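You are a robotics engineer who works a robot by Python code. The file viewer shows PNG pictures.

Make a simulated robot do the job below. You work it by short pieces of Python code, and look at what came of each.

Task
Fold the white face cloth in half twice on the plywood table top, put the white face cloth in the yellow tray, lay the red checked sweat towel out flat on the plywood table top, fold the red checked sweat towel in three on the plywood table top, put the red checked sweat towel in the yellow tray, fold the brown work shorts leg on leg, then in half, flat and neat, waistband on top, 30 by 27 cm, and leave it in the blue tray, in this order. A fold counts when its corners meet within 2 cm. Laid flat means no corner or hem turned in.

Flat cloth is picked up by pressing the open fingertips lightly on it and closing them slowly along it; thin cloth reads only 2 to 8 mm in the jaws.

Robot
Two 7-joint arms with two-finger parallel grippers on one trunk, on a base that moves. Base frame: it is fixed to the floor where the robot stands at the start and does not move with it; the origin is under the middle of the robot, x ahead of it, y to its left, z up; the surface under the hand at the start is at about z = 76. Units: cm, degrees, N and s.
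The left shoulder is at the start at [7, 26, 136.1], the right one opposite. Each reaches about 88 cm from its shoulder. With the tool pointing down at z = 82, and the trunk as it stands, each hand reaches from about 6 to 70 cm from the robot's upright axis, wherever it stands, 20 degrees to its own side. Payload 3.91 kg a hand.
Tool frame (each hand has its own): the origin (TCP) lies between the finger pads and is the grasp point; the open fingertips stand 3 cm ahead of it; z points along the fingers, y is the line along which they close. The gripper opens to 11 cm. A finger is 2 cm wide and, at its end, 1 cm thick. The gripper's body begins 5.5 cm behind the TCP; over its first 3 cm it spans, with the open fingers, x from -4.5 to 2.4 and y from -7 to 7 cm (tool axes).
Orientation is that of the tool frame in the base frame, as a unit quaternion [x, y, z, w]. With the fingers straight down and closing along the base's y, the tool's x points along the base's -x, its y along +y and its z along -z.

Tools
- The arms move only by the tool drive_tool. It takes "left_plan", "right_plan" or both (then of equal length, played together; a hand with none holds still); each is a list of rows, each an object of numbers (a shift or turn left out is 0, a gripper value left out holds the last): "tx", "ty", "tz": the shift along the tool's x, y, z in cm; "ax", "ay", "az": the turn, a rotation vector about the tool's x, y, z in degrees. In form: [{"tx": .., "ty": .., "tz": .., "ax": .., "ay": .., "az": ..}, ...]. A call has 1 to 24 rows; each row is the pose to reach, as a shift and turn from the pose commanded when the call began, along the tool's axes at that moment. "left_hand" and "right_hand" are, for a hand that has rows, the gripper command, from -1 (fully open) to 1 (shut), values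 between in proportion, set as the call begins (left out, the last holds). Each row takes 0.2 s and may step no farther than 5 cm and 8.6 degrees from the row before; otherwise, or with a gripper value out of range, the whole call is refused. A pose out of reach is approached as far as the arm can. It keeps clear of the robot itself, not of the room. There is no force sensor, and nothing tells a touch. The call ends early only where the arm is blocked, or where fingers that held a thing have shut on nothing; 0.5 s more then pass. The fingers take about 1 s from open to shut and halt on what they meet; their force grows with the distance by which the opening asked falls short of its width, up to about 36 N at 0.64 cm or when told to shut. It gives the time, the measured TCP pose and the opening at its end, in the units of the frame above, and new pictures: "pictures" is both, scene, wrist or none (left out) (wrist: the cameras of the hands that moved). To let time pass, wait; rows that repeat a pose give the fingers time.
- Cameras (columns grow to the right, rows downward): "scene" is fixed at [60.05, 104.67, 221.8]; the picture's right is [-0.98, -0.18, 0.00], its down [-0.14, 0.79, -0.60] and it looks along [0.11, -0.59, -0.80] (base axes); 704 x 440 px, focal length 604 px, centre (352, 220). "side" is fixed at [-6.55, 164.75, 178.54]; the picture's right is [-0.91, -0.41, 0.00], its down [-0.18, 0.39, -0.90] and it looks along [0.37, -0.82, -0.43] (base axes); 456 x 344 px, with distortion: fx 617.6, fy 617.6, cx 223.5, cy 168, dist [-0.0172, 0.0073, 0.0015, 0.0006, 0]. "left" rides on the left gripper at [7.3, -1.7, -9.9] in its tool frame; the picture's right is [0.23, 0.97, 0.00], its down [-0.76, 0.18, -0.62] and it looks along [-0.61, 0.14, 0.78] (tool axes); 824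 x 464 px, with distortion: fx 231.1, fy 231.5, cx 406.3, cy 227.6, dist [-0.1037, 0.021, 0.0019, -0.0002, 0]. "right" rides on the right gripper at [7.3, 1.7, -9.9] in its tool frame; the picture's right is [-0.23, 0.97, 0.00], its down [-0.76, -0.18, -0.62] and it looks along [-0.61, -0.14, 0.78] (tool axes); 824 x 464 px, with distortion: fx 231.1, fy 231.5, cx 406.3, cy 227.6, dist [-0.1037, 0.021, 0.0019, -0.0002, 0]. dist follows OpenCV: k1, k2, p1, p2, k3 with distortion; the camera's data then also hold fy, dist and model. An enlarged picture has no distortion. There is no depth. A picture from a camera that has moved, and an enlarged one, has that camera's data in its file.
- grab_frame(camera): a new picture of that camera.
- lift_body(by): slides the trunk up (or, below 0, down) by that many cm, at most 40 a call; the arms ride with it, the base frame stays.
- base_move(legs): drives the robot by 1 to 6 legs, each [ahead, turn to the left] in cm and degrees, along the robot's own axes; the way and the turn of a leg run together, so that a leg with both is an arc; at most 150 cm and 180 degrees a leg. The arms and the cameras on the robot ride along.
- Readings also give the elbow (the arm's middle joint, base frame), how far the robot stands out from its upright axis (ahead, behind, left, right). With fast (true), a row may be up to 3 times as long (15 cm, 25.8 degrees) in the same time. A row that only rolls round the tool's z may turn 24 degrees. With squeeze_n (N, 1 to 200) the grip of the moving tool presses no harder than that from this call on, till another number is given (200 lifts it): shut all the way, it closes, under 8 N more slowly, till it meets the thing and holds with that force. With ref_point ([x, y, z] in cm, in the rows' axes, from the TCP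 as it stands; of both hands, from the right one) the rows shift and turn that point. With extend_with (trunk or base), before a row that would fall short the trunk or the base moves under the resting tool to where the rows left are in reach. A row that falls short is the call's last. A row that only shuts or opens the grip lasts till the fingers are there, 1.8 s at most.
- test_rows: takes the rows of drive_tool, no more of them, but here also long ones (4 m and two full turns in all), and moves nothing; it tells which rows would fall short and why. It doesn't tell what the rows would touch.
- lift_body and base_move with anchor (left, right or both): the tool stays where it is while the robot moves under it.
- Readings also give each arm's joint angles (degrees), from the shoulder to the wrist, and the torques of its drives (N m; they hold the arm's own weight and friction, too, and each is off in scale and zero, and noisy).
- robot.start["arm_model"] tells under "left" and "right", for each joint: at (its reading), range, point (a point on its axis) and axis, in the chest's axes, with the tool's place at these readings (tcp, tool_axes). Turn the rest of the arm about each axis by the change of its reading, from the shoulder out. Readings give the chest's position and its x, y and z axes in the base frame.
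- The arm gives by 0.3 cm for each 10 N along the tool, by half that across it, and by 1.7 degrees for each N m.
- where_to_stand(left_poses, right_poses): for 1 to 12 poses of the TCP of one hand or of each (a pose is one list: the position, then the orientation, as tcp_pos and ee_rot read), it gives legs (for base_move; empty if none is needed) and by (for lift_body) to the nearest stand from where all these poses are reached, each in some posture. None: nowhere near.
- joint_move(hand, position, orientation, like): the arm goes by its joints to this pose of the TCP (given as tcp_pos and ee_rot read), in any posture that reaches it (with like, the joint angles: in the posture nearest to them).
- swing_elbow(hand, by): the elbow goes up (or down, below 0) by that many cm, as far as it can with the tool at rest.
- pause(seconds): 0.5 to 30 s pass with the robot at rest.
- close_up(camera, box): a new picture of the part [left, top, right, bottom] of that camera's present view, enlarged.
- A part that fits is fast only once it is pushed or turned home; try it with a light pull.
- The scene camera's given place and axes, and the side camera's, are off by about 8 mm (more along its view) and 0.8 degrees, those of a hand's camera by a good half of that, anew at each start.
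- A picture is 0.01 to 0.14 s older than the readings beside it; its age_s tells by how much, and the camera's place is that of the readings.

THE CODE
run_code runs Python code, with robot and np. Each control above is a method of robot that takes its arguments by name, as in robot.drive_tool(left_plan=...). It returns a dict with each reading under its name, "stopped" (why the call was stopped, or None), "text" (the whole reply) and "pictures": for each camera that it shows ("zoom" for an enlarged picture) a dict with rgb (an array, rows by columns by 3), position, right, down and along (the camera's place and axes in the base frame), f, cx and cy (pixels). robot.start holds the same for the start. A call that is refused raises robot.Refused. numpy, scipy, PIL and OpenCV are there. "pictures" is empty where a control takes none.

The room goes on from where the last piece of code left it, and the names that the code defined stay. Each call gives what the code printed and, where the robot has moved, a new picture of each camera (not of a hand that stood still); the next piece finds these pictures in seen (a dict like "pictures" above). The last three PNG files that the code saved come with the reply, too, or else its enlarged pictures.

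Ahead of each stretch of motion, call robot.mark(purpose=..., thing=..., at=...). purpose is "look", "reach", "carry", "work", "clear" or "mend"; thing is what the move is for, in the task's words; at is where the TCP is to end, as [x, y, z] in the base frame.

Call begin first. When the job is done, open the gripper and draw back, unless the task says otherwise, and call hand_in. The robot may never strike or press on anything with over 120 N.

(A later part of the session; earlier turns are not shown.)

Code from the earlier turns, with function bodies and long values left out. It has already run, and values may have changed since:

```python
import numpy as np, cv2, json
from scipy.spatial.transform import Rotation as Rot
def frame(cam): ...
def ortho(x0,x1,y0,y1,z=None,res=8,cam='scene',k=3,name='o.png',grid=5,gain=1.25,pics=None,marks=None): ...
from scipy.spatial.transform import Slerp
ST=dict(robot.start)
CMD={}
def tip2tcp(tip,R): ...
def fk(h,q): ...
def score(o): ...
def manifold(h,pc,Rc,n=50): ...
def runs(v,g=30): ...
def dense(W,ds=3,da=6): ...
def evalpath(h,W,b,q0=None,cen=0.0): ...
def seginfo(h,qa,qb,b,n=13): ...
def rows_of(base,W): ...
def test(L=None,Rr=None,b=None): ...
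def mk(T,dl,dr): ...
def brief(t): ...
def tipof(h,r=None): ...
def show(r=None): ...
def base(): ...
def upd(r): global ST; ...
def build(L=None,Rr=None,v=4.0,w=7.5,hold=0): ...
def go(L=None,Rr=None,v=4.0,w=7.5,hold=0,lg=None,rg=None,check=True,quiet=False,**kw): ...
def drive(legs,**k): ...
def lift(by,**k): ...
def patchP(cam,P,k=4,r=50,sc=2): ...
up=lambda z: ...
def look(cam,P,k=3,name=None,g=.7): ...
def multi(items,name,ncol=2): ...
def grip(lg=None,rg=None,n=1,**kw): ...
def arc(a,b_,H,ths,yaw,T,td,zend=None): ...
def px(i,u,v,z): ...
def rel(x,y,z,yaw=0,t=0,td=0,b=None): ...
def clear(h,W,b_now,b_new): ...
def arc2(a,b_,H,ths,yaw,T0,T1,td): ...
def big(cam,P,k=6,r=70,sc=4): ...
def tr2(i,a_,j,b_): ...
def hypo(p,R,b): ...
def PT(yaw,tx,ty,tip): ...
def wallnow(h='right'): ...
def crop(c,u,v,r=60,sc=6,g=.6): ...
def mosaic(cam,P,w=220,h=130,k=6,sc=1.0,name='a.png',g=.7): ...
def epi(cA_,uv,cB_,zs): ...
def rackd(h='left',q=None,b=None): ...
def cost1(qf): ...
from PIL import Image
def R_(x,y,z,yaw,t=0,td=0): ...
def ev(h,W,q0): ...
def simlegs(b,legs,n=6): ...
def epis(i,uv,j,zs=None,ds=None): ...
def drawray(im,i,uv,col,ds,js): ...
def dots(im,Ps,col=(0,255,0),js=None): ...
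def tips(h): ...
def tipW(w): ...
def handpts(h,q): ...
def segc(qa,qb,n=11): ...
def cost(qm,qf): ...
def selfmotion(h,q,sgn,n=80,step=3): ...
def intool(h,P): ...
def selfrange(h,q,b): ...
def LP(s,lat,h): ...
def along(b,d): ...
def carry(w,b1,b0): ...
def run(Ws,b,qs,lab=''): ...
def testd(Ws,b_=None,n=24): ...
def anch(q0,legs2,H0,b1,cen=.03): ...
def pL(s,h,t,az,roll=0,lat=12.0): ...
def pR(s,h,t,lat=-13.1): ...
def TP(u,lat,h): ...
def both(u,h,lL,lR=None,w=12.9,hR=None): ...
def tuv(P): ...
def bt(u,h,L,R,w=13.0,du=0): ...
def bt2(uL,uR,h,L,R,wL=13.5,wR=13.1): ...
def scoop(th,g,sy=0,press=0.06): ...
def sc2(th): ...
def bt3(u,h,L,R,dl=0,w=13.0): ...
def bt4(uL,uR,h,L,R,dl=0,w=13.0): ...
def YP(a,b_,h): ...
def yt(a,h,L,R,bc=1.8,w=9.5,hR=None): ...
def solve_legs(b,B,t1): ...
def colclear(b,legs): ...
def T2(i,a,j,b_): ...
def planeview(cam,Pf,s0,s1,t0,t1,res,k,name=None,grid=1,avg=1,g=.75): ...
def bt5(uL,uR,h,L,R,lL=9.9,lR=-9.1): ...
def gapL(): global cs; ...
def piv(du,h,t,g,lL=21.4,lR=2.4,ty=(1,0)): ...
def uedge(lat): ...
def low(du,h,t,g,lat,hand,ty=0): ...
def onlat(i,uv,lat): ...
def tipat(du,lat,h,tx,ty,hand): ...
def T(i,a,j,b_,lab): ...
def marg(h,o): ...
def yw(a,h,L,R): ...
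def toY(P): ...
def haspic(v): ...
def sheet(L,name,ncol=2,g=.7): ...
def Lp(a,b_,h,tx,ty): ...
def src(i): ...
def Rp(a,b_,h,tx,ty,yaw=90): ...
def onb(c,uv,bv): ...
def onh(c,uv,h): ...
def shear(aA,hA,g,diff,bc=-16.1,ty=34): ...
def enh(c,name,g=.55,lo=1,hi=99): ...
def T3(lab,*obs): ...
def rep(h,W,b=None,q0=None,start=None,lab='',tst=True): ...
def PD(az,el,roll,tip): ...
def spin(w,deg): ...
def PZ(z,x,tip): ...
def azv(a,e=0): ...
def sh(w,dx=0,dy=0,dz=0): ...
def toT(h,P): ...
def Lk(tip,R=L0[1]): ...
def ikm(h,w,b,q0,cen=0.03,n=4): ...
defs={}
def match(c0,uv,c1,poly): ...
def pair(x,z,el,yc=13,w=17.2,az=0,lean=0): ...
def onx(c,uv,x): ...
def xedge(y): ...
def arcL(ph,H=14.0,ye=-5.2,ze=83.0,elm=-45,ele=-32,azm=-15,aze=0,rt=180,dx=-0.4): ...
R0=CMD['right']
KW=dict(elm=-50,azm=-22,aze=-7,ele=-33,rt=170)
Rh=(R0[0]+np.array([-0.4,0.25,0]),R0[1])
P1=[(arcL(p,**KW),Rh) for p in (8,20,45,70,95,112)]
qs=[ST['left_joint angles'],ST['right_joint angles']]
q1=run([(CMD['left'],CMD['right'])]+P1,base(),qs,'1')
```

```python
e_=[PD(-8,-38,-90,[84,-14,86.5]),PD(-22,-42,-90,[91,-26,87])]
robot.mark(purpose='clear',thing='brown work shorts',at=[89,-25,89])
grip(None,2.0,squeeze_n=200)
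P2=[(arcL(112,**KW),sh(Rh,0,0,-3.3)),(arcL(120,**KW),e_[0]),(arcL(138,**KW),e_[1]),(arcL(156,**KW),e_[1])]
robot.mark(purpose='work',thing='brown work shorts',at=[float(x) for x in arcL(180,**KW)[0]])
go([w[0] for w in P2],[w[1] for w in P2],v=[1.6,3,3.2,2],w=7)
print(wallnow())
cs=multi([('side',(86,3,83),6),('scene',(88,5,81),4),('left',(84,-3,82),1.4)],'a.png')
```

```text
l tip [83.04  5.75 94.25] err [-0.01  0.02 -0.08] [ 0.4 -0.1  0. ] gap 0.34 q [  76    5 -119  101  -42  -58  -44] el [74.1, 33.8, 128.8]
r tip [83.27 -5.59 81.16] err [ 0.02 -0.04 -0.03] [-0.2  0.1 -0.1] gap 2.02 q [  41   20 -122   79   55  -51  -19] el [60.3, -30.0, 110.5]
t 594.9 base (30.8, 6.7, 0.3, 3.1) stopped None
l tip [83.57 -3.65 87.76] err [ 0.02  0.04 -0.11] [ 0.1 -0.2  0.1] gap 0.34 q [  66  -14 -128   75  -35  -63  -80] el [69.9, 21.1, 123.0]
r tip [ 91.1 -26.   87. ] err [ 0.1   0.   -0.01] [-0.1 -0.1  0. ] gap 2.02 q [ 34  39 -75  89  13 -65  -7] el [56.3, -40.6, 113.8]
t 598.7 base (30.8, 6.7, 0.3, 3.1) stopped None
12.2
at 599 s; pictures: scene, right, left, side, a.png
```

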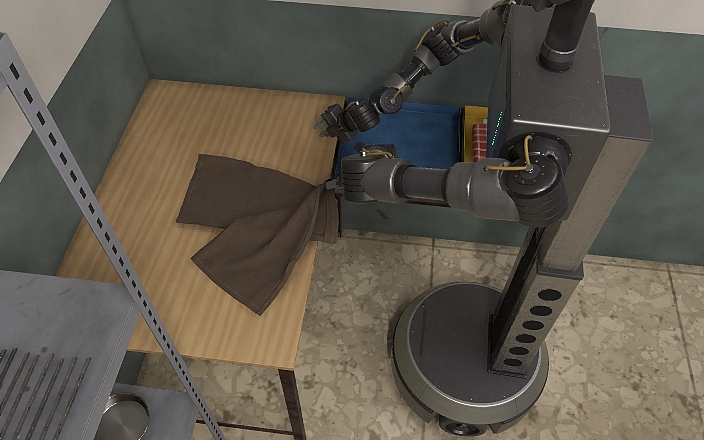

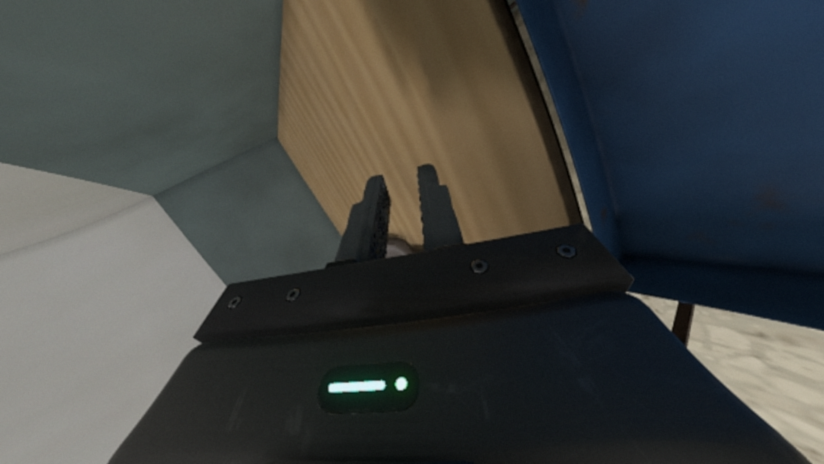

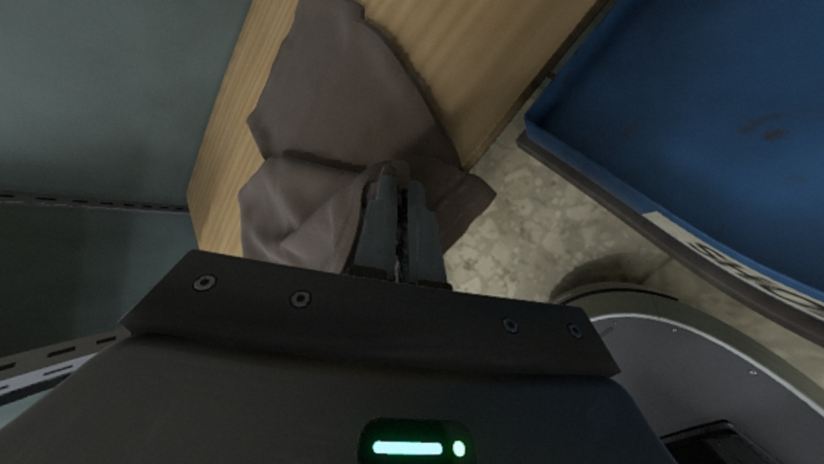

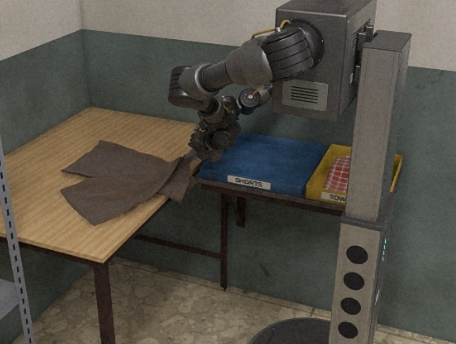

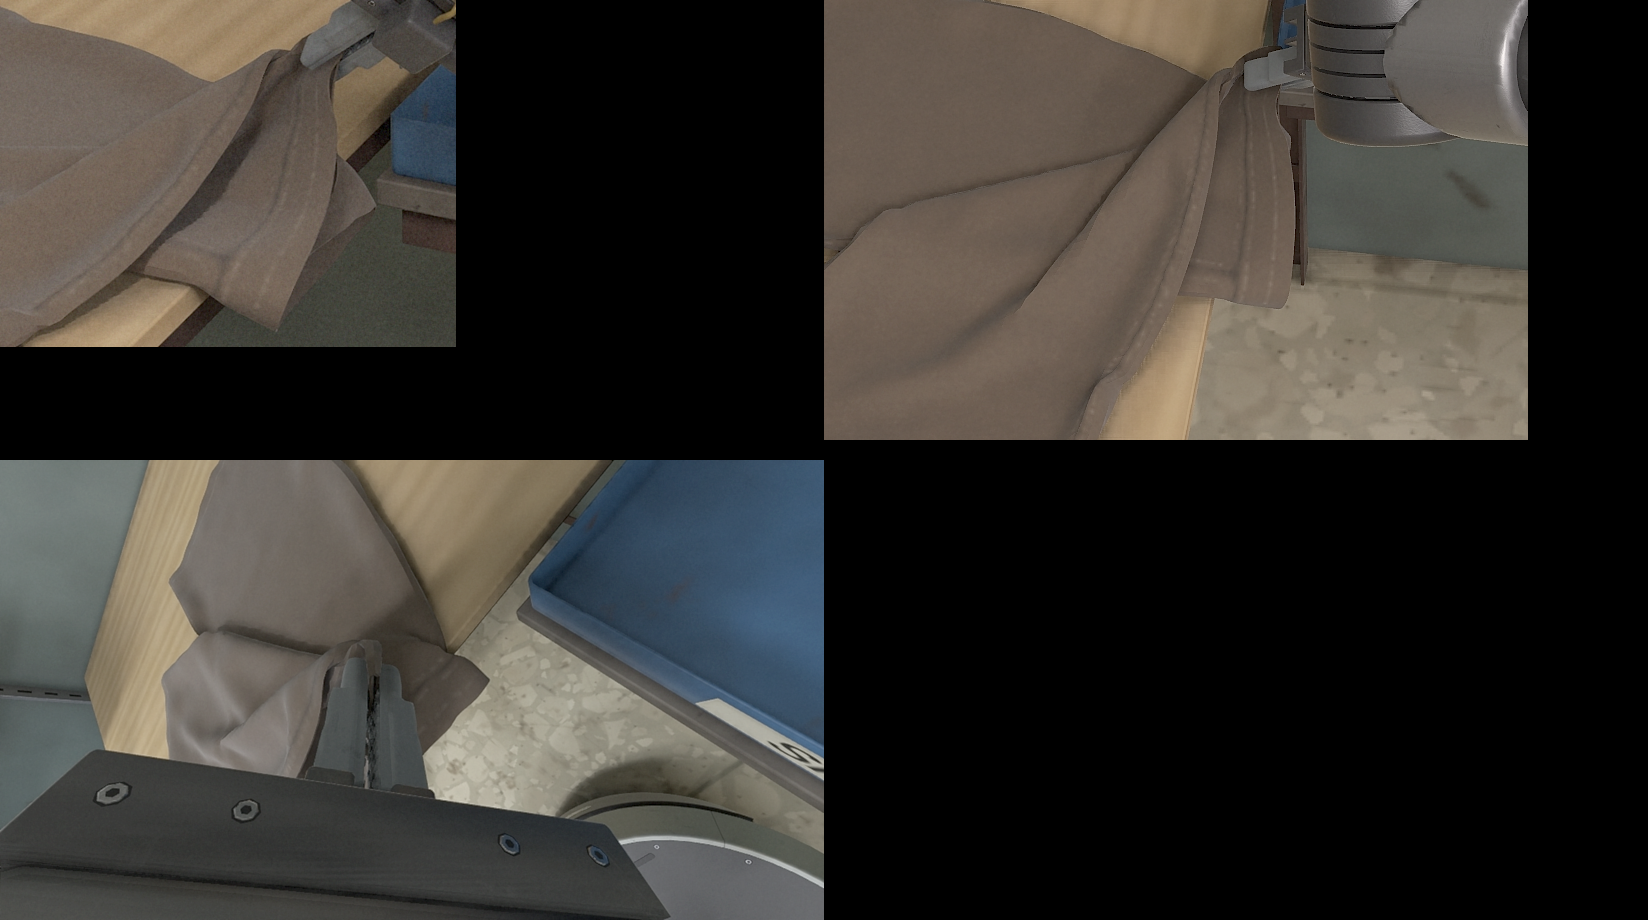

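```python
def ed(P): return np.array([P[0]-xedge(P[1]),P[1],P[2]-80]).round(2)
for lab,a in [('low end',(0,(376,207),2,(489,681))),('fold',(0,(278,330),1,(1283,308))),('band low',(0,(338,155),2,(457,655))),('fold on table',(0,(190,283),1,(1213,298)))]:
    P,e=tr2(*a); print(lab,P.round(1),ed(P),e)
print(ed(tipof('left')))
```

```text
low end [81.9 -7.1 77. ] [-3.15 -7.15 -3.03] 0.03
fold [79.5  9.2 77.7] [-4.89  9.18 -2.33] 0.16
band low [84.2 -7.1 79.9] [-0.85 -7.06 -0.1 ] 0.08
fold on table [84.1 10.8 80.3] [-0.19 10.83  0.3 ] 0.03
[-1.35 -3.65  7.76]
at 599 s; pictures: none, as the robot has not moved
```

```python
K2=dict(KW,ye=-5.8,ze=82.2,dx=-0.6)
WL=[arcL(168,**K2),arcL(180,**K2)]; rep('left',WL)
go(WL,None,v=1.3,w=5)
cs=multi([('side',(84,0,81),8),('scene',(86,2,81),5),('left',(84,-6,81),2.2)],'a.png')
```

```text
l (0.0, 2, 47, 11) [  53  -21 -134   53  -18  -65 -116] el [ 64.  17. 117.] rack 48.3 every row is in reach
l tip [83.43 -5.82 82.13] err [-0.02 -0.03 -0.08] [ 0.1 -0.2  0.1] gap 0.34 q [  49  -16 -128   54    1  -67 -139] el [63.2, 20.0, 114.3]
r tip [ 91.08 -26.03  87.  ] err [ 0.08 -0.03 -0.01] [-0.1 -0.1  0. ] gap 2.02 q [ 34  39 -75  89  13 -65  -7] el [56.3, -40.6, 113.8]
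t 601.3 base (30.8, 6.6, 0.3, 3.1) stopped None
at 602 s; pictures: scene, left, side, a.png
```

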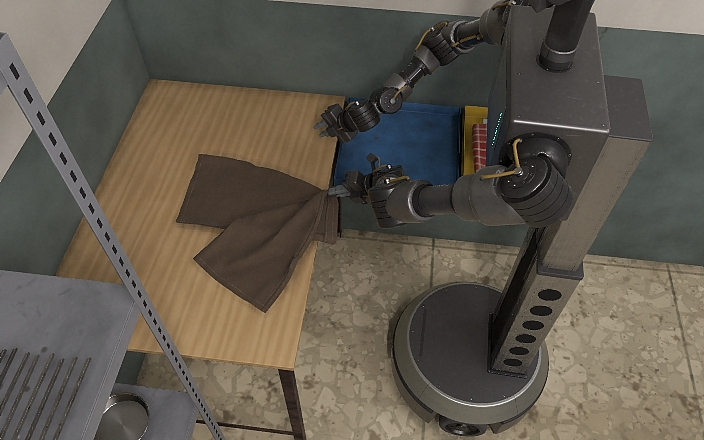

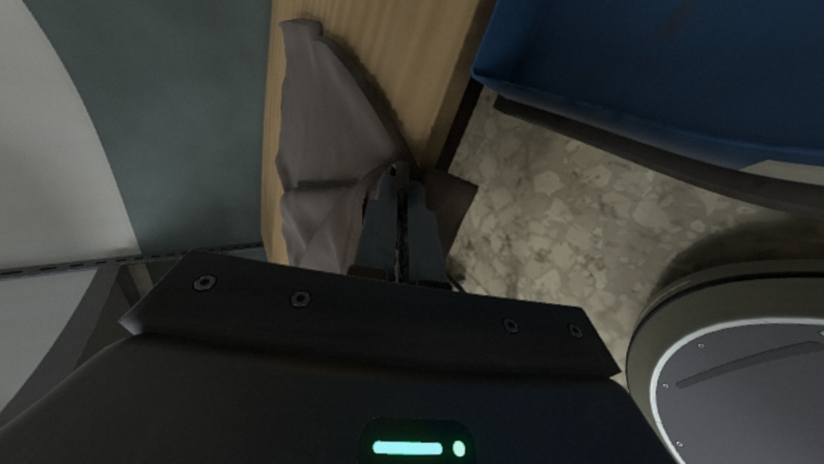

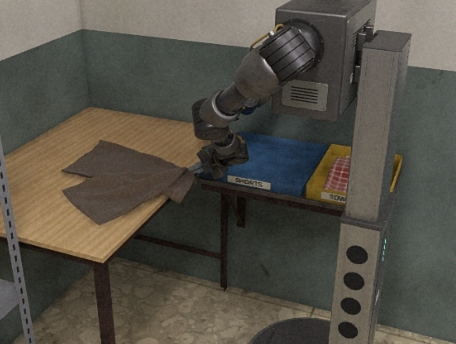

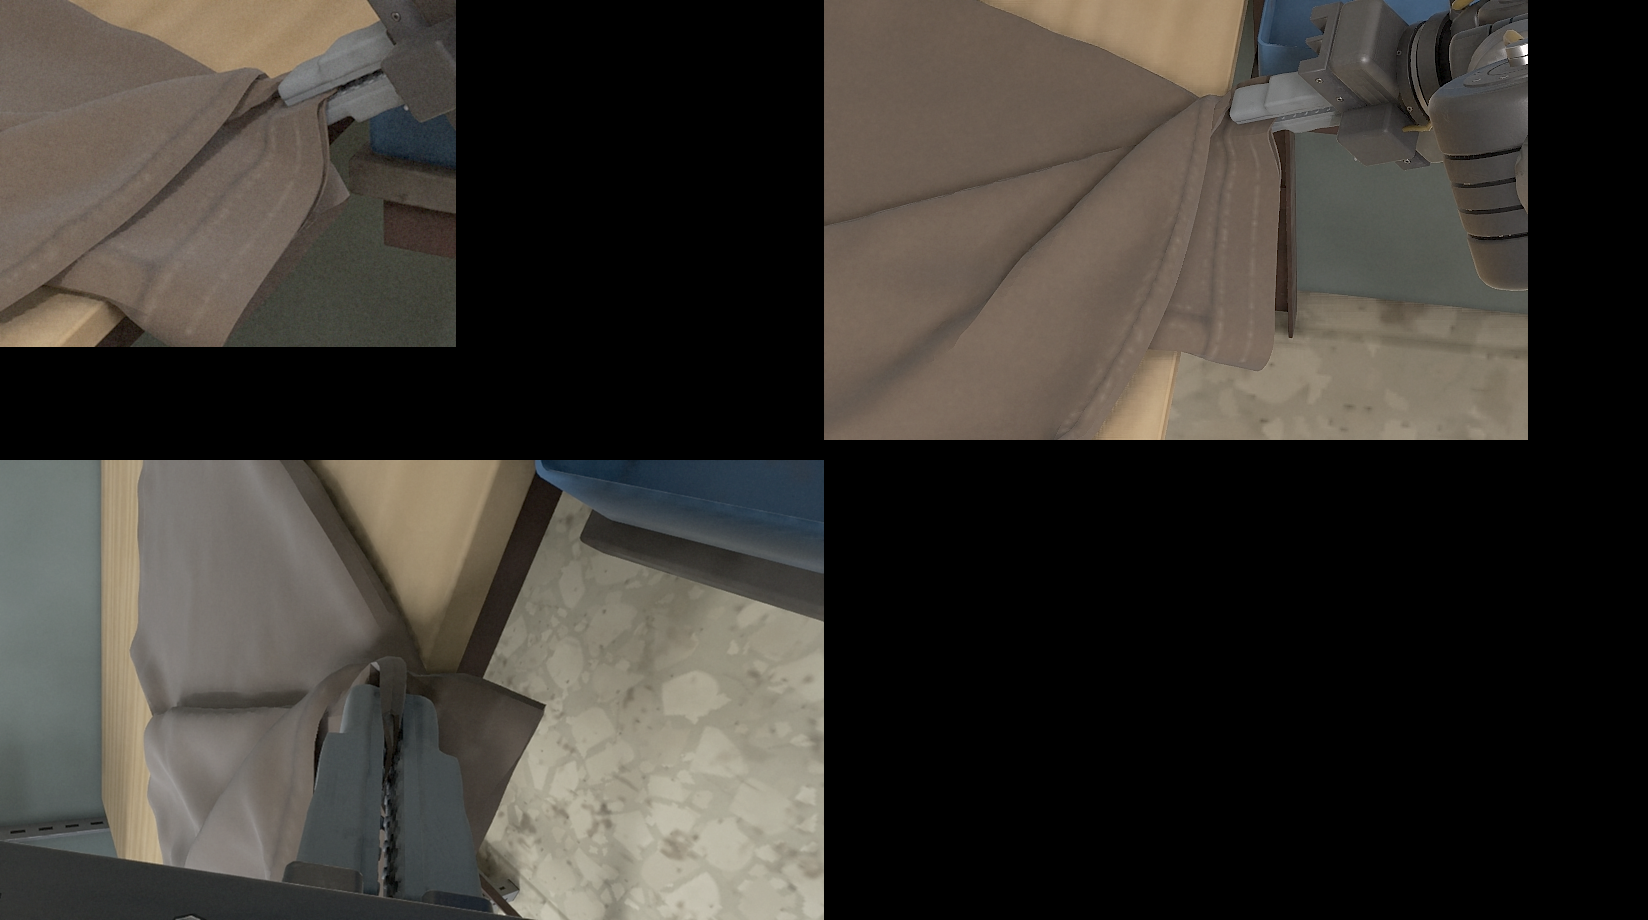

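```python
w=CMD['left']; t_=tipof('left')
def atT(t,R): return (tip2tcp(t,R),R)
Rf=PD(-8,-24,-78,[0,0,0])[1]
WL=[atT(t_+[-1.2,0.1,-0.5],Slerp([0,1],Rot.concatenate([w[1],Rf]))(0.5)),atT(t_+[-3.8,0.5,-0.9],Rf),atT(t_+[-6,1.5,0.5],Rf)]
rep('left',WL)
robot.mark(purpose='clear',thing='brown work shorts',at=[float(x) for x in WL[-1][0]])
grip(2.0,None,squeeze_n=200)
go(WL,None,v=[0.7,1.0,1.5],w=4)
cs=multi([('side',(83,1,79),8),('scene',(86,2,81),5),('left',(83,-5,79),2.0)],'a.png')
```

```text
l (0.0, 2, 47, 9) [  49  -19 -145   63    9  -82 -129] el [ 63.  19. 114.] rack 54.8 left hand would fall short: row 1, 2, 3 (row 1: the arm would meet the robot's body; short by 0.7 cm and 2.0 degrees; the last pose is in reach with t
l tip [83.45 -5.78 82.11] err [ 0.    0.01 -0.1 ] [ 0.1 -0.2  0.1] gap 2.04 q [  49  -16 -128   54    1  -67 -139] el [63.3, 20.0, 114.3]
r tip [ 91.08 -26.05  86.98] err [ 0.08 -0.05 -0.03] [-0.1 -0.1  0. ] gap 2.02 q [ 34  39 -75  89  13 -65  -7] el [56.3, -40.6, 113.8]
t 602.1 base (30.8, 6.7, 0.3, 3.1) stopped None
NOT MOVED 7 left hand would fall short: row 3, 4, 5, 6, 7 (row 3: the arm would meet the robot's body; short by 1.0 cm and 2.0 degrees; the last pose is in reach with the trunk moved by -5.0 cm; with extend_with the robot looks for a place from which the rows are in reach)
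Traceback (most recent call last):
  File "code348", line 8, in <module>
    go(WL,None,v=[0.7,1.0,1.5],w=4)
    ~~^^^^^^^^^^^^^^^^^^^^^^^^^^^^^
  File "code18", line 33, in go
    if 'short' in t: print('NOT MOVED',N,t); raise RuntimeError('short')
                                             ^^^^^^^^^^^^^^^^^^^^^^^^^^^
RuntimeError: short
at 602 s; pictures: scene, left, side
```

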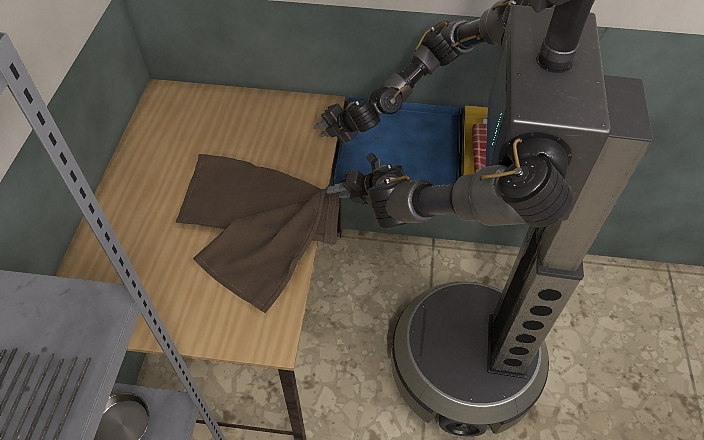

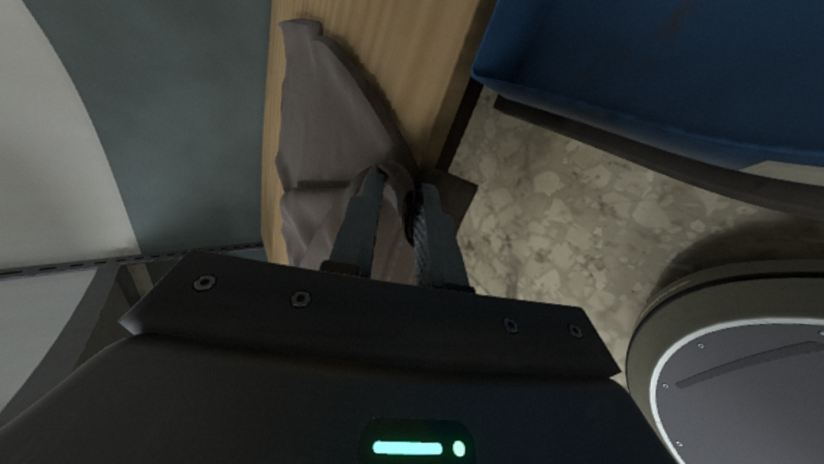

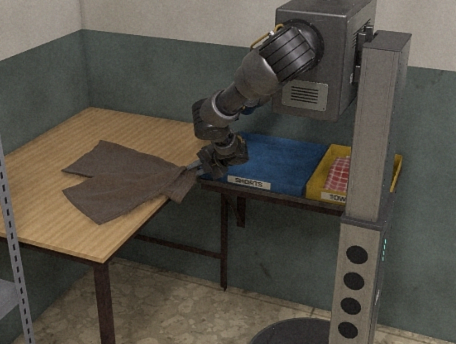

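```python
WL=[PD(-14,-31,-78,t_+[-1.3,0.1,-0.3]),PD(-22,-30,-76,t_+[-3.8,0.7,-0.3]),PD(-26,-32,-70,t_+[-5.5,2.5,1.0])]
rep('left',WL)
go(WL,None,v=[0.7,1.0,1.5],w=5)
cs=multi([('side',(83,1,79),8),('scene',(86,2,81),5),('left',(83,-5,79),2.0)],'a.png')
```

```text
l (0.0, 0, 47, 10) [  58  -10 -147   77   22  -67 -138] el [ 68.  25. 117.] rack 48.7 every row is in reach
l tip [77.93 -3.26 83.05] err [-0.01  0.04 -0.07] [0.1 0.1 0.2] gap 2.04 q [  57  -10 -146   77   23  -66 -140] el [67.4, 24.9, 117.1]
r tip [ 91.08 -26.06  86.98] err [ 0.08 -0.06 -0.03] [-0.1 -0.1  0. ] gap 2.02 q [ 34  39 -75  89  13 -64  -7] el [56.3, -40.6, 113.8]
t 604.1 base (30.8, 6.6, 0.3, 3.2) stopped None
at 604 s; pictures: scene, left, side, a.png
```

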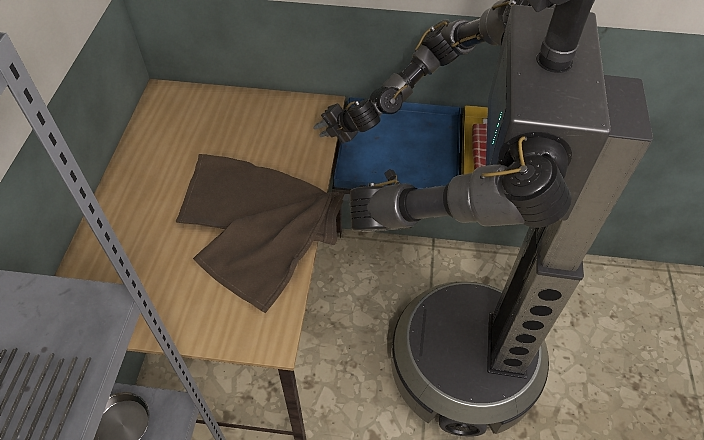

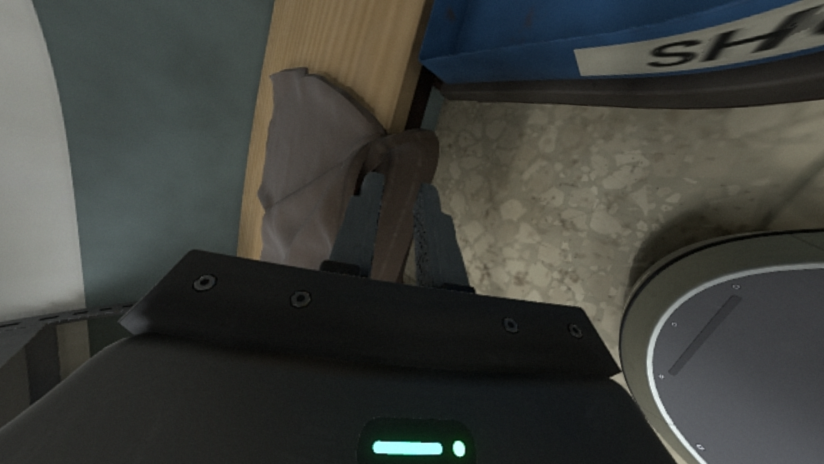

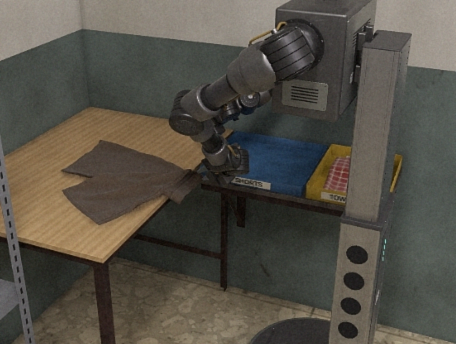

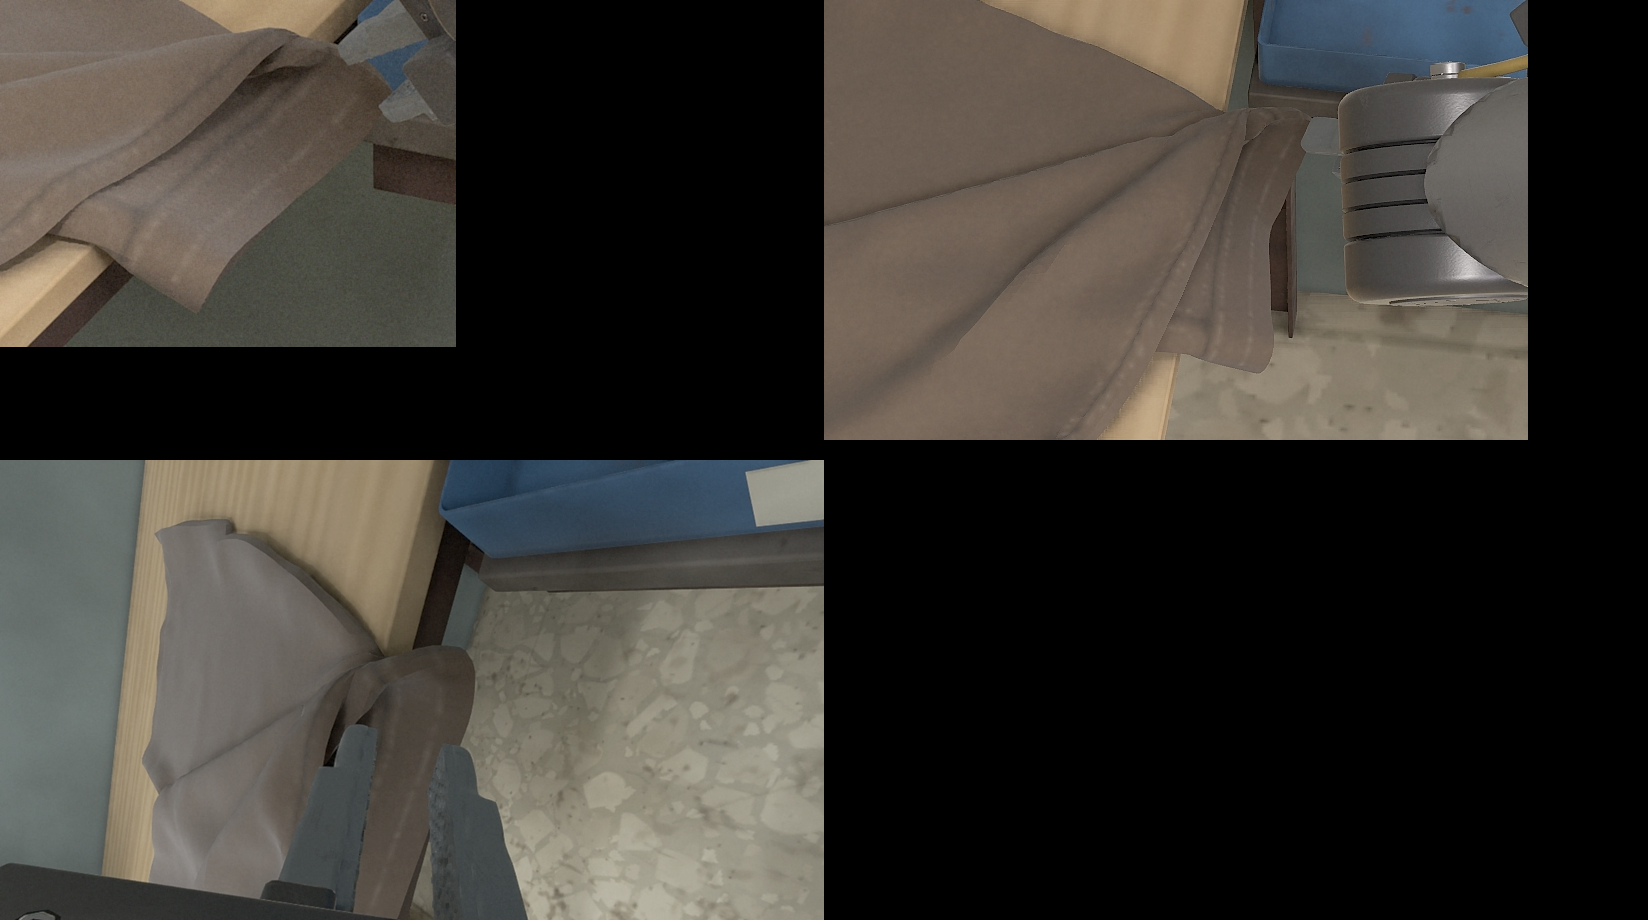

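```python
cs=[mosaic('side',(81,-3,80),w=42,h=36,k=6,sc=3.1,name=None),mosaic('scene',(82,-2,80),w=42,h=42,k=6,sc=2.7,name=None),mosaic('left',(81,-5,80),w=130,h=110,k=6,sc=1.0,name=None)]
for c in cs: c['rgb']=enh(c,None,g=.6)
sheet(cs,'a.png',g=.8);
```

```text
at 604 s; pictures: a.png
```

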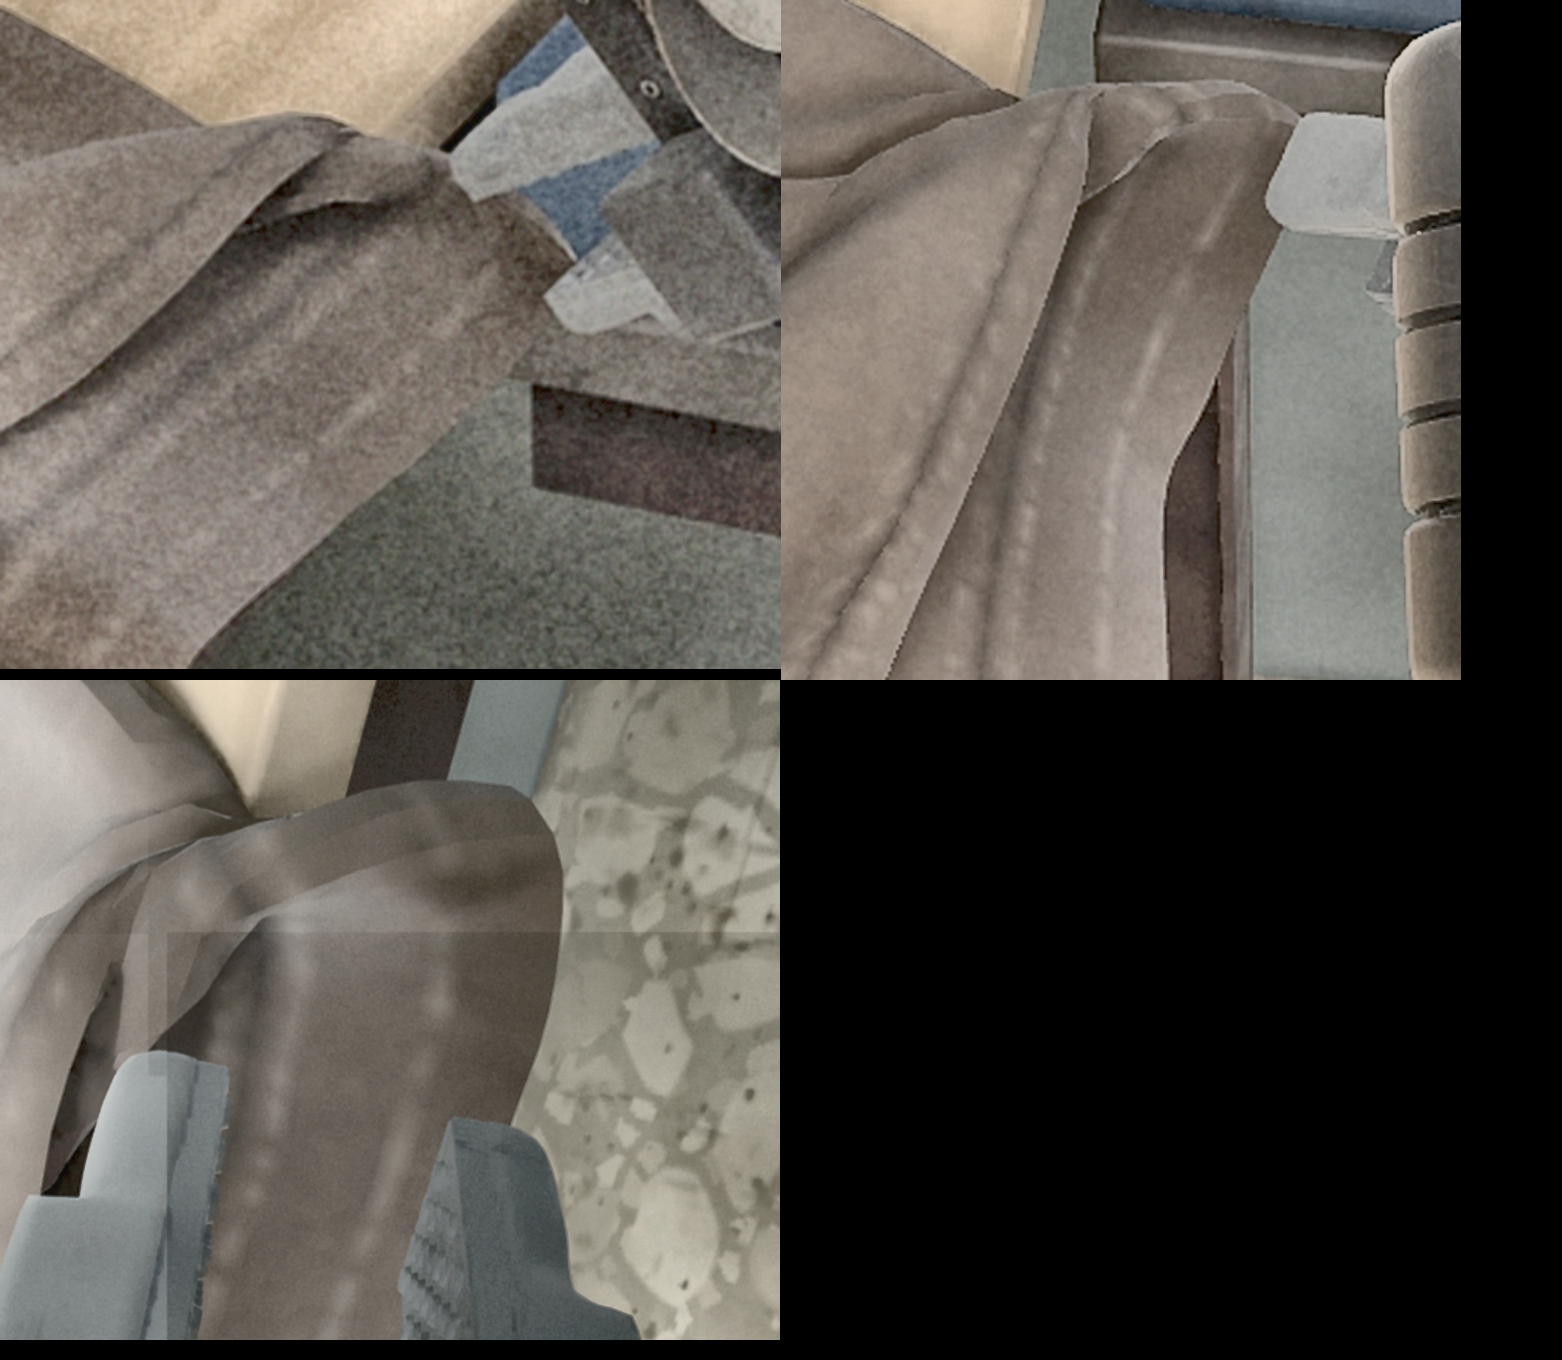

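```python
for lab,a in [('corner',(1,(1298,121),2,(556,845))),('c2',(1,(1255,88),2,(525,790))),('c3',(0,(575,260),2,(556,845))),('dash',(1,(1212,235),2,(437,1000))),('kink',(1,(1155,140),2,(265,915))),('ridge',(1,(1095,90),2,(195,803)))]:
    P,e=tr2(*a); print(lab,P.round(1),ed(P),e)
```

```text
corner [79.6 -7.5 79.8] [-5.52 -7.53 -0.17] 0.24
c2 [80.5 -8.2 79.7] [-4.62 -8.16 -0.26] 0.31
c3 [79.3 -7.3 79.9] [-5.77 -7.34 -0.11] 0.03
dash [80.9 -5.3 79.3] [-4.08 -5.28 -0.7 ] 0.03
kink [82.  -5.6 81.5] [-2.98 -5.59  1.52] 0.04
ridge [83.3 -6.5 81.9] [-1.69 -6.51  1.87] 0.22
at 604 s; pictures: none, as the robot has not moved
```

```python
def EP(du,y,h): return np.array([xedge(y)+du,y,80+h])
b=base(); qs=[ST['left_joint angles'],ST['right_joint angles']]
for dz in (-8,-13):
    b1=(b[0],b[1],b[2],b[3]+dz)
    La=PD(-25,-30,-10,EP(-8,8,11)); Ra=PD(-20,-35,-90,EP(-5,-12,13))
    Lb=PD(-22,-22,60,EP(-9,13,5-dz*0)); 
    # first hands, then trunk
    W1=[(PD(-25,-35,-20,EP(-8,6,10)),PD(-20,-38,-90,EP(-2,-17,12))),(PD(-24,-22,50,EP(-9,12,-dz*0.8+3)),PD(-18,-20,-90,EP(-8,-6,-dz*0.8+3))),(PD(-22,-8,90,EP(-9,12,-dz)),PD(-17,-5,-90,EP(-8.5,-4.3,-dz-0.3)))]
    q1=run([(CMD['left'],CMD['right'])]+W1,b,qs,str(dz)); print(testd(W1))
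    H1=tuple((w[0]+up(dz),w[1]) for w in W1[-1])
    W2=[(PD(-22,-3,90,EP(-6,10,-1.5)),PD(-17,-3,-90,EP(-3,-5.5,-0.5))),(PD(-22,0,90,EP(-0.8,8,-1.2)),PD(-17,5,-90,EP(-0.6,-6,-1.5)))]
    run([H1]+W2,b1,q1,'  '); print(test([w[0] for w in [H1]+W2],[w[1] for w in [H1]+W2],b1))
```

```text
-8 l (0.0, 1, 53, 14) [  4  20 -74  87  49  -2 -68] el [ 41.  43. 103.] rack 43.5
-8 r (1.7, 0, 12, 14) [  52   -4 -146   79    0 -115   62] el [ 66. -15. 114.] rack 
every row is in reach
   l (0.0, 29, 64, 12) [ 10   6 -67  62  45  13 -61] el [46. 34. 94.] rack 52.5
   r (1.7, 0, 36, 12) [  48   -7 -146   56  -16 -109   77] el [ 64. -13. 104.] rack 
right hand would fall short: row 3 (row 3: the arm would meet the robot's body; short by 2.1 cm and 6.0 degrees; the last pose is in reach with the trunk moved by -20.0 cm; with extend_with the robot looks for a place from which the rows are in reach)
-13 l (0.0, 1, 53, 14) [  4  23 -75 100  50  -9 -75] el [ 41.  44. 103.] rack 43.5
-13 r (4.0, 0, 12, 16) [  60   -1 -147   93    4 -115   58] el [ 69. -17. 118.] rack 
every row is in reach
   l (0.0, 34, 64, 14) [ 11  11 -68  77  44   4 -67] el [46. 37. 90.] rack 52.5
   r (4.0, 0, 35, 15) [  56   -3 -147   72   -6 -115   66] el [ 68. -15. 103.] rack 
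every row is in reach
at 604 s; pictures: scene, side
```

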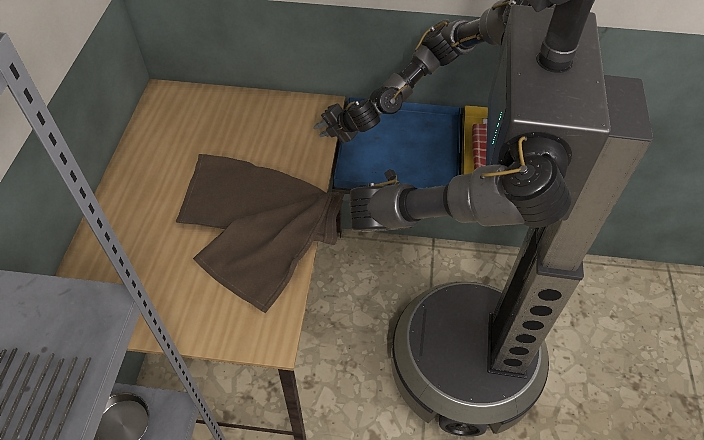

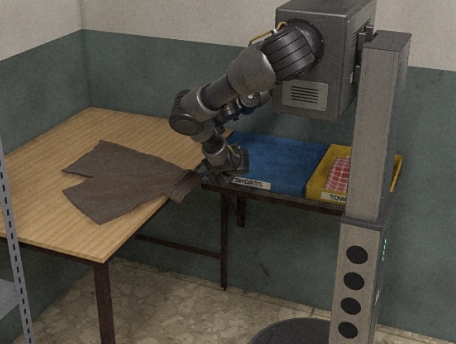

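```python
import time
show()
for n in ['PD','PZ','PT','go','grip','test','testd','rep','EP','ed','xedge','multi','mosaic','ortho','tri','tr2','lift','drive','pair','sh','spin','atT','run','frame']:
    try: print(defs[n]); print()
    except Exception as e: print(n,'--',e)
```

```text
np.cos(r)*u+np.sin(r)*l; R=Rot.from_matrix(np.stack([x,np.cross(z,x),z],1)); return tip2tcp(tip,R),R')

(302, 'def PZ(z,x,tip):\n    z=np.array(z,float); z/=np.linalg.norm(z); x=np.array(x,float); x=x-z*(x@z); x/=np.linalg.norm(x)\n    R=Rot.from_matrix(np.stack([x,np.cross(z,x),z],1)); return tip2tcp(tip,R),R')

(63, 'def PT(yaw,tx,ty,tip):\n    """hand body leaning tx deg toward +x and ty deg toward +y"""\n    return P0(yaw,float(np.hypot(tx,ty)),float(np.degrees(np.arctan2(ty,tx))),tip)')

(18, "def go(L=None,Rr=None,v=4.0,w=7.5,hold=0,lg=None,rg=None,check=True,quiet=False,**kw):\n    D=build(L,Rr,v,w,hold); N=len(next(iter(D.values())))\n    if check:\n        idx=np.unique(np.linspace(0,N-1,min(N,24)).round().astype(int))\n        t=robot.test_rows(**{h+'_plan':rows_of(CMD[h],[W[i] for i in idx]) for h,W in D.items()})['text']\n        if 'short' in t: print('NOT MOVED',N,t); raise RuntimeError('short')\n    nc=int(np.ceil(N/24)); cuts=np.linspace(0,N,nc+1).round().astype(int)\n    for a,b_ in zip(cuts[:-1],cuts[1:]):\n        k=dict(kw)\n        for h,W in D.items(): k[h+'_plan']=rows_of(CMD[h],W[a:b_])\n        if a==0:\n            if lg is not None: k['left_hand']=gcmd(lg)\n            if rg is not None: k['right_hand']=gcmd(rg)\n        r=upd(robot.drive_tool(**k))\n        if r['stopped']:\n            print('STOPPED',r['stopped']); sync(r,list(D)); show(); raise RuntimeError('stopped')\n        for h,W in D.items(): CMD[h]=W[b_-1]\n    if not quiet: show()\n    return r")

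(22, "def grip(lg=None,rg=None,n=1,**kw):\n    k=dict(kw)\n    if lg is not None: k['left_plan']=[{}]*n; k['left_hand']=gcmd(lg)\n    if rg is not None: k['right_plan']=[{}]*n; k['right_hand']=gcmd(rg)\n    r=upd(robot.drive_tool(**k)); show(); return r")

(16, "def test(L=None,Rr=None,b=None):\n    kw={}\n    for h,W in(('left',L),('right',Rr)):\n        if W: kw[h+'_plan']=rows_of(CMD[h],[hypo(p,R,b) if b else (p,R) for p,R in W])\n    return robot.test_rows(**kw)['text']")

(129, "def testd(Ws,b_=None,n=24):\n    D=build([w[0] for w in Ws],[w[1] for w in Ws],3,7); N=len(D['left']); idx=np.unique(np.linspace(0,N-1,min(N,n)).round().astype(int))\n    return test([D['left'][i] for i in idx],[D['right'][i] for i in idx],b_)")

(291, "def rep(h,W,b=None,q0=None,start=None,lab='',tst=True):\n    b_=b or base(); q0=ST[h+'_joint angles'] if q0 is None else q0\n    o=evalpath(h,[start or CMD[h]]+W,b_,q0=q0,cen=0.03)\n    s=''\n    if tst and start is None:\n        D=build(W if h=='left' else None,W if h=='right' else None,3,7)[h]; idx=np.unique(np.linspace(0,len(D)-1,min(len(D),24)).round().astype(int))\n        D=[D[i] for i in idx]; s=test(D if h=='left' else None,D if h=='right' else None,b)[:150]\n    print(lab,h[0],score(o),o[-1]['q'].round().astype(int),'el',o[-1]['el'].round(),('rack %.1f'%min(rackd('left',x['q'],b_) for x in o)) if h=='left' else '',s)\n    return o")

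EP -- 'EP'
ed -- 'ed'
xedge -- 'xedge'
(21, "def multi(items,name,ncol=2):\n    cs=[look(*it) for it in items]; h=max(c['im'].shape[0] for c in cs); w=max(c['im'].shape[1] for c in cs)\n    nr=(len(cs)+ncol-1)//ncol; out=np.zeros((nr*h,ncol*w,3),np.uint8)\n    for i,c in enumerate(cs):\n        a,b_=c['im'].shape[:2]; out[(i//ncol)*h:(i//ncol)*h+a,(i%ncol)*w:(i%ncol)*w+b_]=c['im']; c['off']=((i%ncol)*w,(i//ncol)*h)\n    Image.fromarray(out).save(name); return cs")

(72, 'def mosaic(cam,P,w=220,h=130,k=6,sc=1.0,name=\'a.png\',g=.7):\n    """sharp enlarged view of a w x h px region about P, as one pinhole camera"""\n    b=frame(cam); u,v=proj(b,P)[0]; H0,W0=b[\'rgb\'].shape[:2]\n    c0=czoom(cam,u,v,k); d=R_of(c0)@(np.array(P,float)-c0[\'position\']); f=b[\'f\']*k*sc\n    W,H=int(w*k*sc),int(h*k*sc)\n    c={kk:vv for kk,vv in c0.items() if kk not in(\'rgb\',\'fy\')}\n    c.update(f=f,cx=W/2-f*d[0]/d[2],cy=H/2-f*d[1]/d[2])\n    out=np.zeros((H,W,3),np.uint8); tw,th=W0/k*.85,H0/k*.85\n    nu=int(np.ceil(w/tw)); nv=int(np.ceil(h/th))\n    for i in range(nu):\n        for j in range(nv):\n            t=czoom(cam,u-w/2+(i+.5)*w/nu,v-h/2+(j+.5)*h/nv,k)\n            Hm=K_of(c)@R_of(c)@R_of(t).T@np.linalg.inv(K_of(t))\n            im=cv2.warpPerspective(t[\'rgb\'],Hm,(W,H),flags=cv2.INTER_CUBIC); m=cv2.erode(cv2.warpPerspective(np.ones(t[\'rgb\'].shape[:2],np.uint8),Hm,(W,H)),np.ones((5,5)))>0\n            out[m]=im[m]\n    c[\'rgb\']=out; c[\'off\']=(0,0)\n    if name: Image.fromarray(np.clip(255*(out/255.)**g,0,255).astype(np.uint8)).save(name)\n    return c')

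(6, 'def ortho(x0,x1,y0,y1,z=None,res=8,cam=\'scene\',k=3,name=\'o.png\',grid=5,gain=1.25,pics=None,marks=None):\n    """top-down: image up = +x, image left = +y"""\n    z=ZT if z is None else z\n    H=int((x1-x0)*res); W=int((y1-y0)*res)\n    yy=y1-(np.arange(W)+.5)/res; xx=x1-(np.arange(H)+.5)/res\n    Y,X=np.meshgrid(yy,xx); P=np.stack([X.ravel(),Y.ravel(),np.full(X.size,z)],1)\n    out=np.zeros((H*W,3),np.uint8)\n    if pics is None:\n        b=frame(cam); uv=proj(b,P); h,w=b[\'rgb\'].shape[:2]\n        ok=(uv[:,0]>0)&(uv[:,0]<w)&(uv[:,1]>0)&(uv[:,1]<h)\n        lo=uv[ok].min(0); hi=uv[ok].max(0); tw,th=w/k*.9,h/k*.9\n        nu=int(np.ceil((hi[0]-lo[0])/tw)); nv=int(np.ceil((hi[1]-lo[1])/th))\n        pics=[b]+[czoom(cam,lo[0]+(i+.5)*(hi[0]-lo[0])/nu,lo[1]+(j+.5)*(hi[1]-lo[1])/nv,k) for i in range(nu) for j in range(nv)]\n    for c in pics:\n        uv=proj(c,P).astype(np.float32); h,w=c[\'rgb\'].shape[:2]\n        ok=(uv[:,0]>2)&(uv[:,0]<w-2)&(uv[:,1]>2)&(uv[:,1]<h-2)\n        im=cv2.remap(c[\'rgb\'],uv[:,0].reshape(H,W)-.5,uv[:,1].reshape(H,W)-.5,cv2.INTER_LINEAR).reshape(-1,3)\n        out[ok]=im[ok]\n    raw=out.reshape(H,W,3); im=np.clip(255*(raw/255.)**(1/gain),0,255).astype(np.uint8).copy()\n    if grid:\n        ov=im.copy()\n        for x in np.arange(np.ceil(x0/grid)*grid,x1,grid):\n            r=int((x1-x)*res); cv2.line(ov,(0,r),(W,r),(0,255,255),1)\n        for y in np.arange(np.ceil(y0/grid)*grid,y1,grid):\n            r=int((y1-y)*res); cv2.line(ov,(r,0),(r,H),(0,255,255),1)\n        im=cv2.addWeighted(ov,.22,im,.78,0)\n        for x in np.arange(np.ceil(x0/grid)*grid,x1,grid): cv2.putText(im,\'%d\'%x,(2,int((x1-x)*res)+4),0,.4,(255,255,0),1)\n        for y in np.arange(np.ceil(y0/grid)*grid,y1,grid): cv2.putText(im,\'%d\'%y,(int((y1-y)*res)-10,H-4),0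,.4,(255,255,0),1)\n    for m in (marks or []):\n        cv2.circle(im,(int((y1-m[1])*res),int((x1-m[0])*res)),3,(0,255,0),-1)\n    if name: Image.fromarray(im).save(name)\n    return dict(raw=raw,x1=x1,y1=y1,res=res,z=z,pics=pics)')

(2, "def tri(obs):\n    A=np.zeros((3,3)); b=np.zeros(3)\n    for c,uv in obs:\n        d=ray(c,uv); M=np.eye(3)-np.outer(d,d); A+=M; b+=M@c['position']\n    P=np.linalg.solve(A,b)\n    e=[np.linalg.norm(np.cross(P-c['position'],ray(c,uv))) for c,uv in obs]\n    return P,e")

(49, "def tr2(i,a_,j,b_):\n    ci,cj=cs[i],cs[j]\n    P,e_=tri([(ci,(a_[0]-ci['off'][0],a_[1]-ci['off'][1])),(cj,(b_[0]-cj['off'][0],b_[1]-cj['off'][1]))]); return P,round(float(e_[0]),2)")

(18, 'def lift(by,**k):\n    r=upd(robot.lift_body(by=by,**k)); sync(); show(); return r')

(18, 'def drive(legs,**k):\n    r=upd(robot.base_move(legs=legs,**k)); sync(); show(); return r')

(129, 'def pair(s,h,tR,tL,azL,stag=90,roll=0):\n    sg=np.radians(stag)\n    return (P0(AL+270+azL+roll,tL,AL+azL,LP(s-6*np.cos(sg),12.0,h-6*np.sin(sg))),P0(AL+90,tR,AL+180,LP(s,-13.1,h)))')

(308, 'def sh(w,dx=0,dy=0,dz=0): return (w[0]+w[1].apply([dx,dy,dz]),w[1])')

(298, "def spin(w,deg): return (w[0],w[1]*Rot.from_euler('z',deg,degrees=True))")

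atT -- 'atT'
(127, "def run(Ws,b,qs,lab=''):\n    out=[]\n    for i,h in enumerate(('left','right')):\n        o=evalpath(h,[w[i] for w in Ws],b,q0=qs[i],cen=0.03); out.append(o[-1]['q'])\n        print(lab,h[0],score(o),o[-1]['q'].round().astype(int),'el',o[-1]['el'].round(),'rack',min(rackd('left',x['q'],b) for x in o) if i==0 else '')\n    return out")

(6, "def frame(cam):\n    c=robot.grab_frame(camera=cam)['pictures'][cam]; c['cam']=cam; return corr(c)")
at 604 s; pictures: none, as the robot has not moved
```

```python
show()
c=frame('scene'); Image.fromarray(cv2.resize(c['rgb'],None,fx=1.8,fy=1.8,interpolation=cv2.INTER_CUBIC)).save('a.png')
o=ortho(40,140,-56,30,z=80.3,res=9,name='b.png',gain=1.6)
l=frame('left'); r=frame('right')
Image.fromarray(np.vstack([l['rgb'],r['rgb']])).save('c.png')
```

```text
l tip [77.93 -3.26 83.05] err [-0.01  0.04 -0.07] [0.1 0.1 0.2] gap 2.04 q [  57  -10 -146   77   23  -66 -140] el [67.4, 24.9, 117.1]
r tip [ 91.08 -26.06  86.98] err [ 0.08 -0.06 -0.03] [-0.1 -0.1  0. ] gap 2.02 q [ 34  39 -75  89  13 -64  -7] el [56.3, -40.6, 113.8]
t 604.1 base (30.8, 6.6, 0.3, 3.2) stopped None
at 604 s; pictures: a.png, b.png, c.png
```

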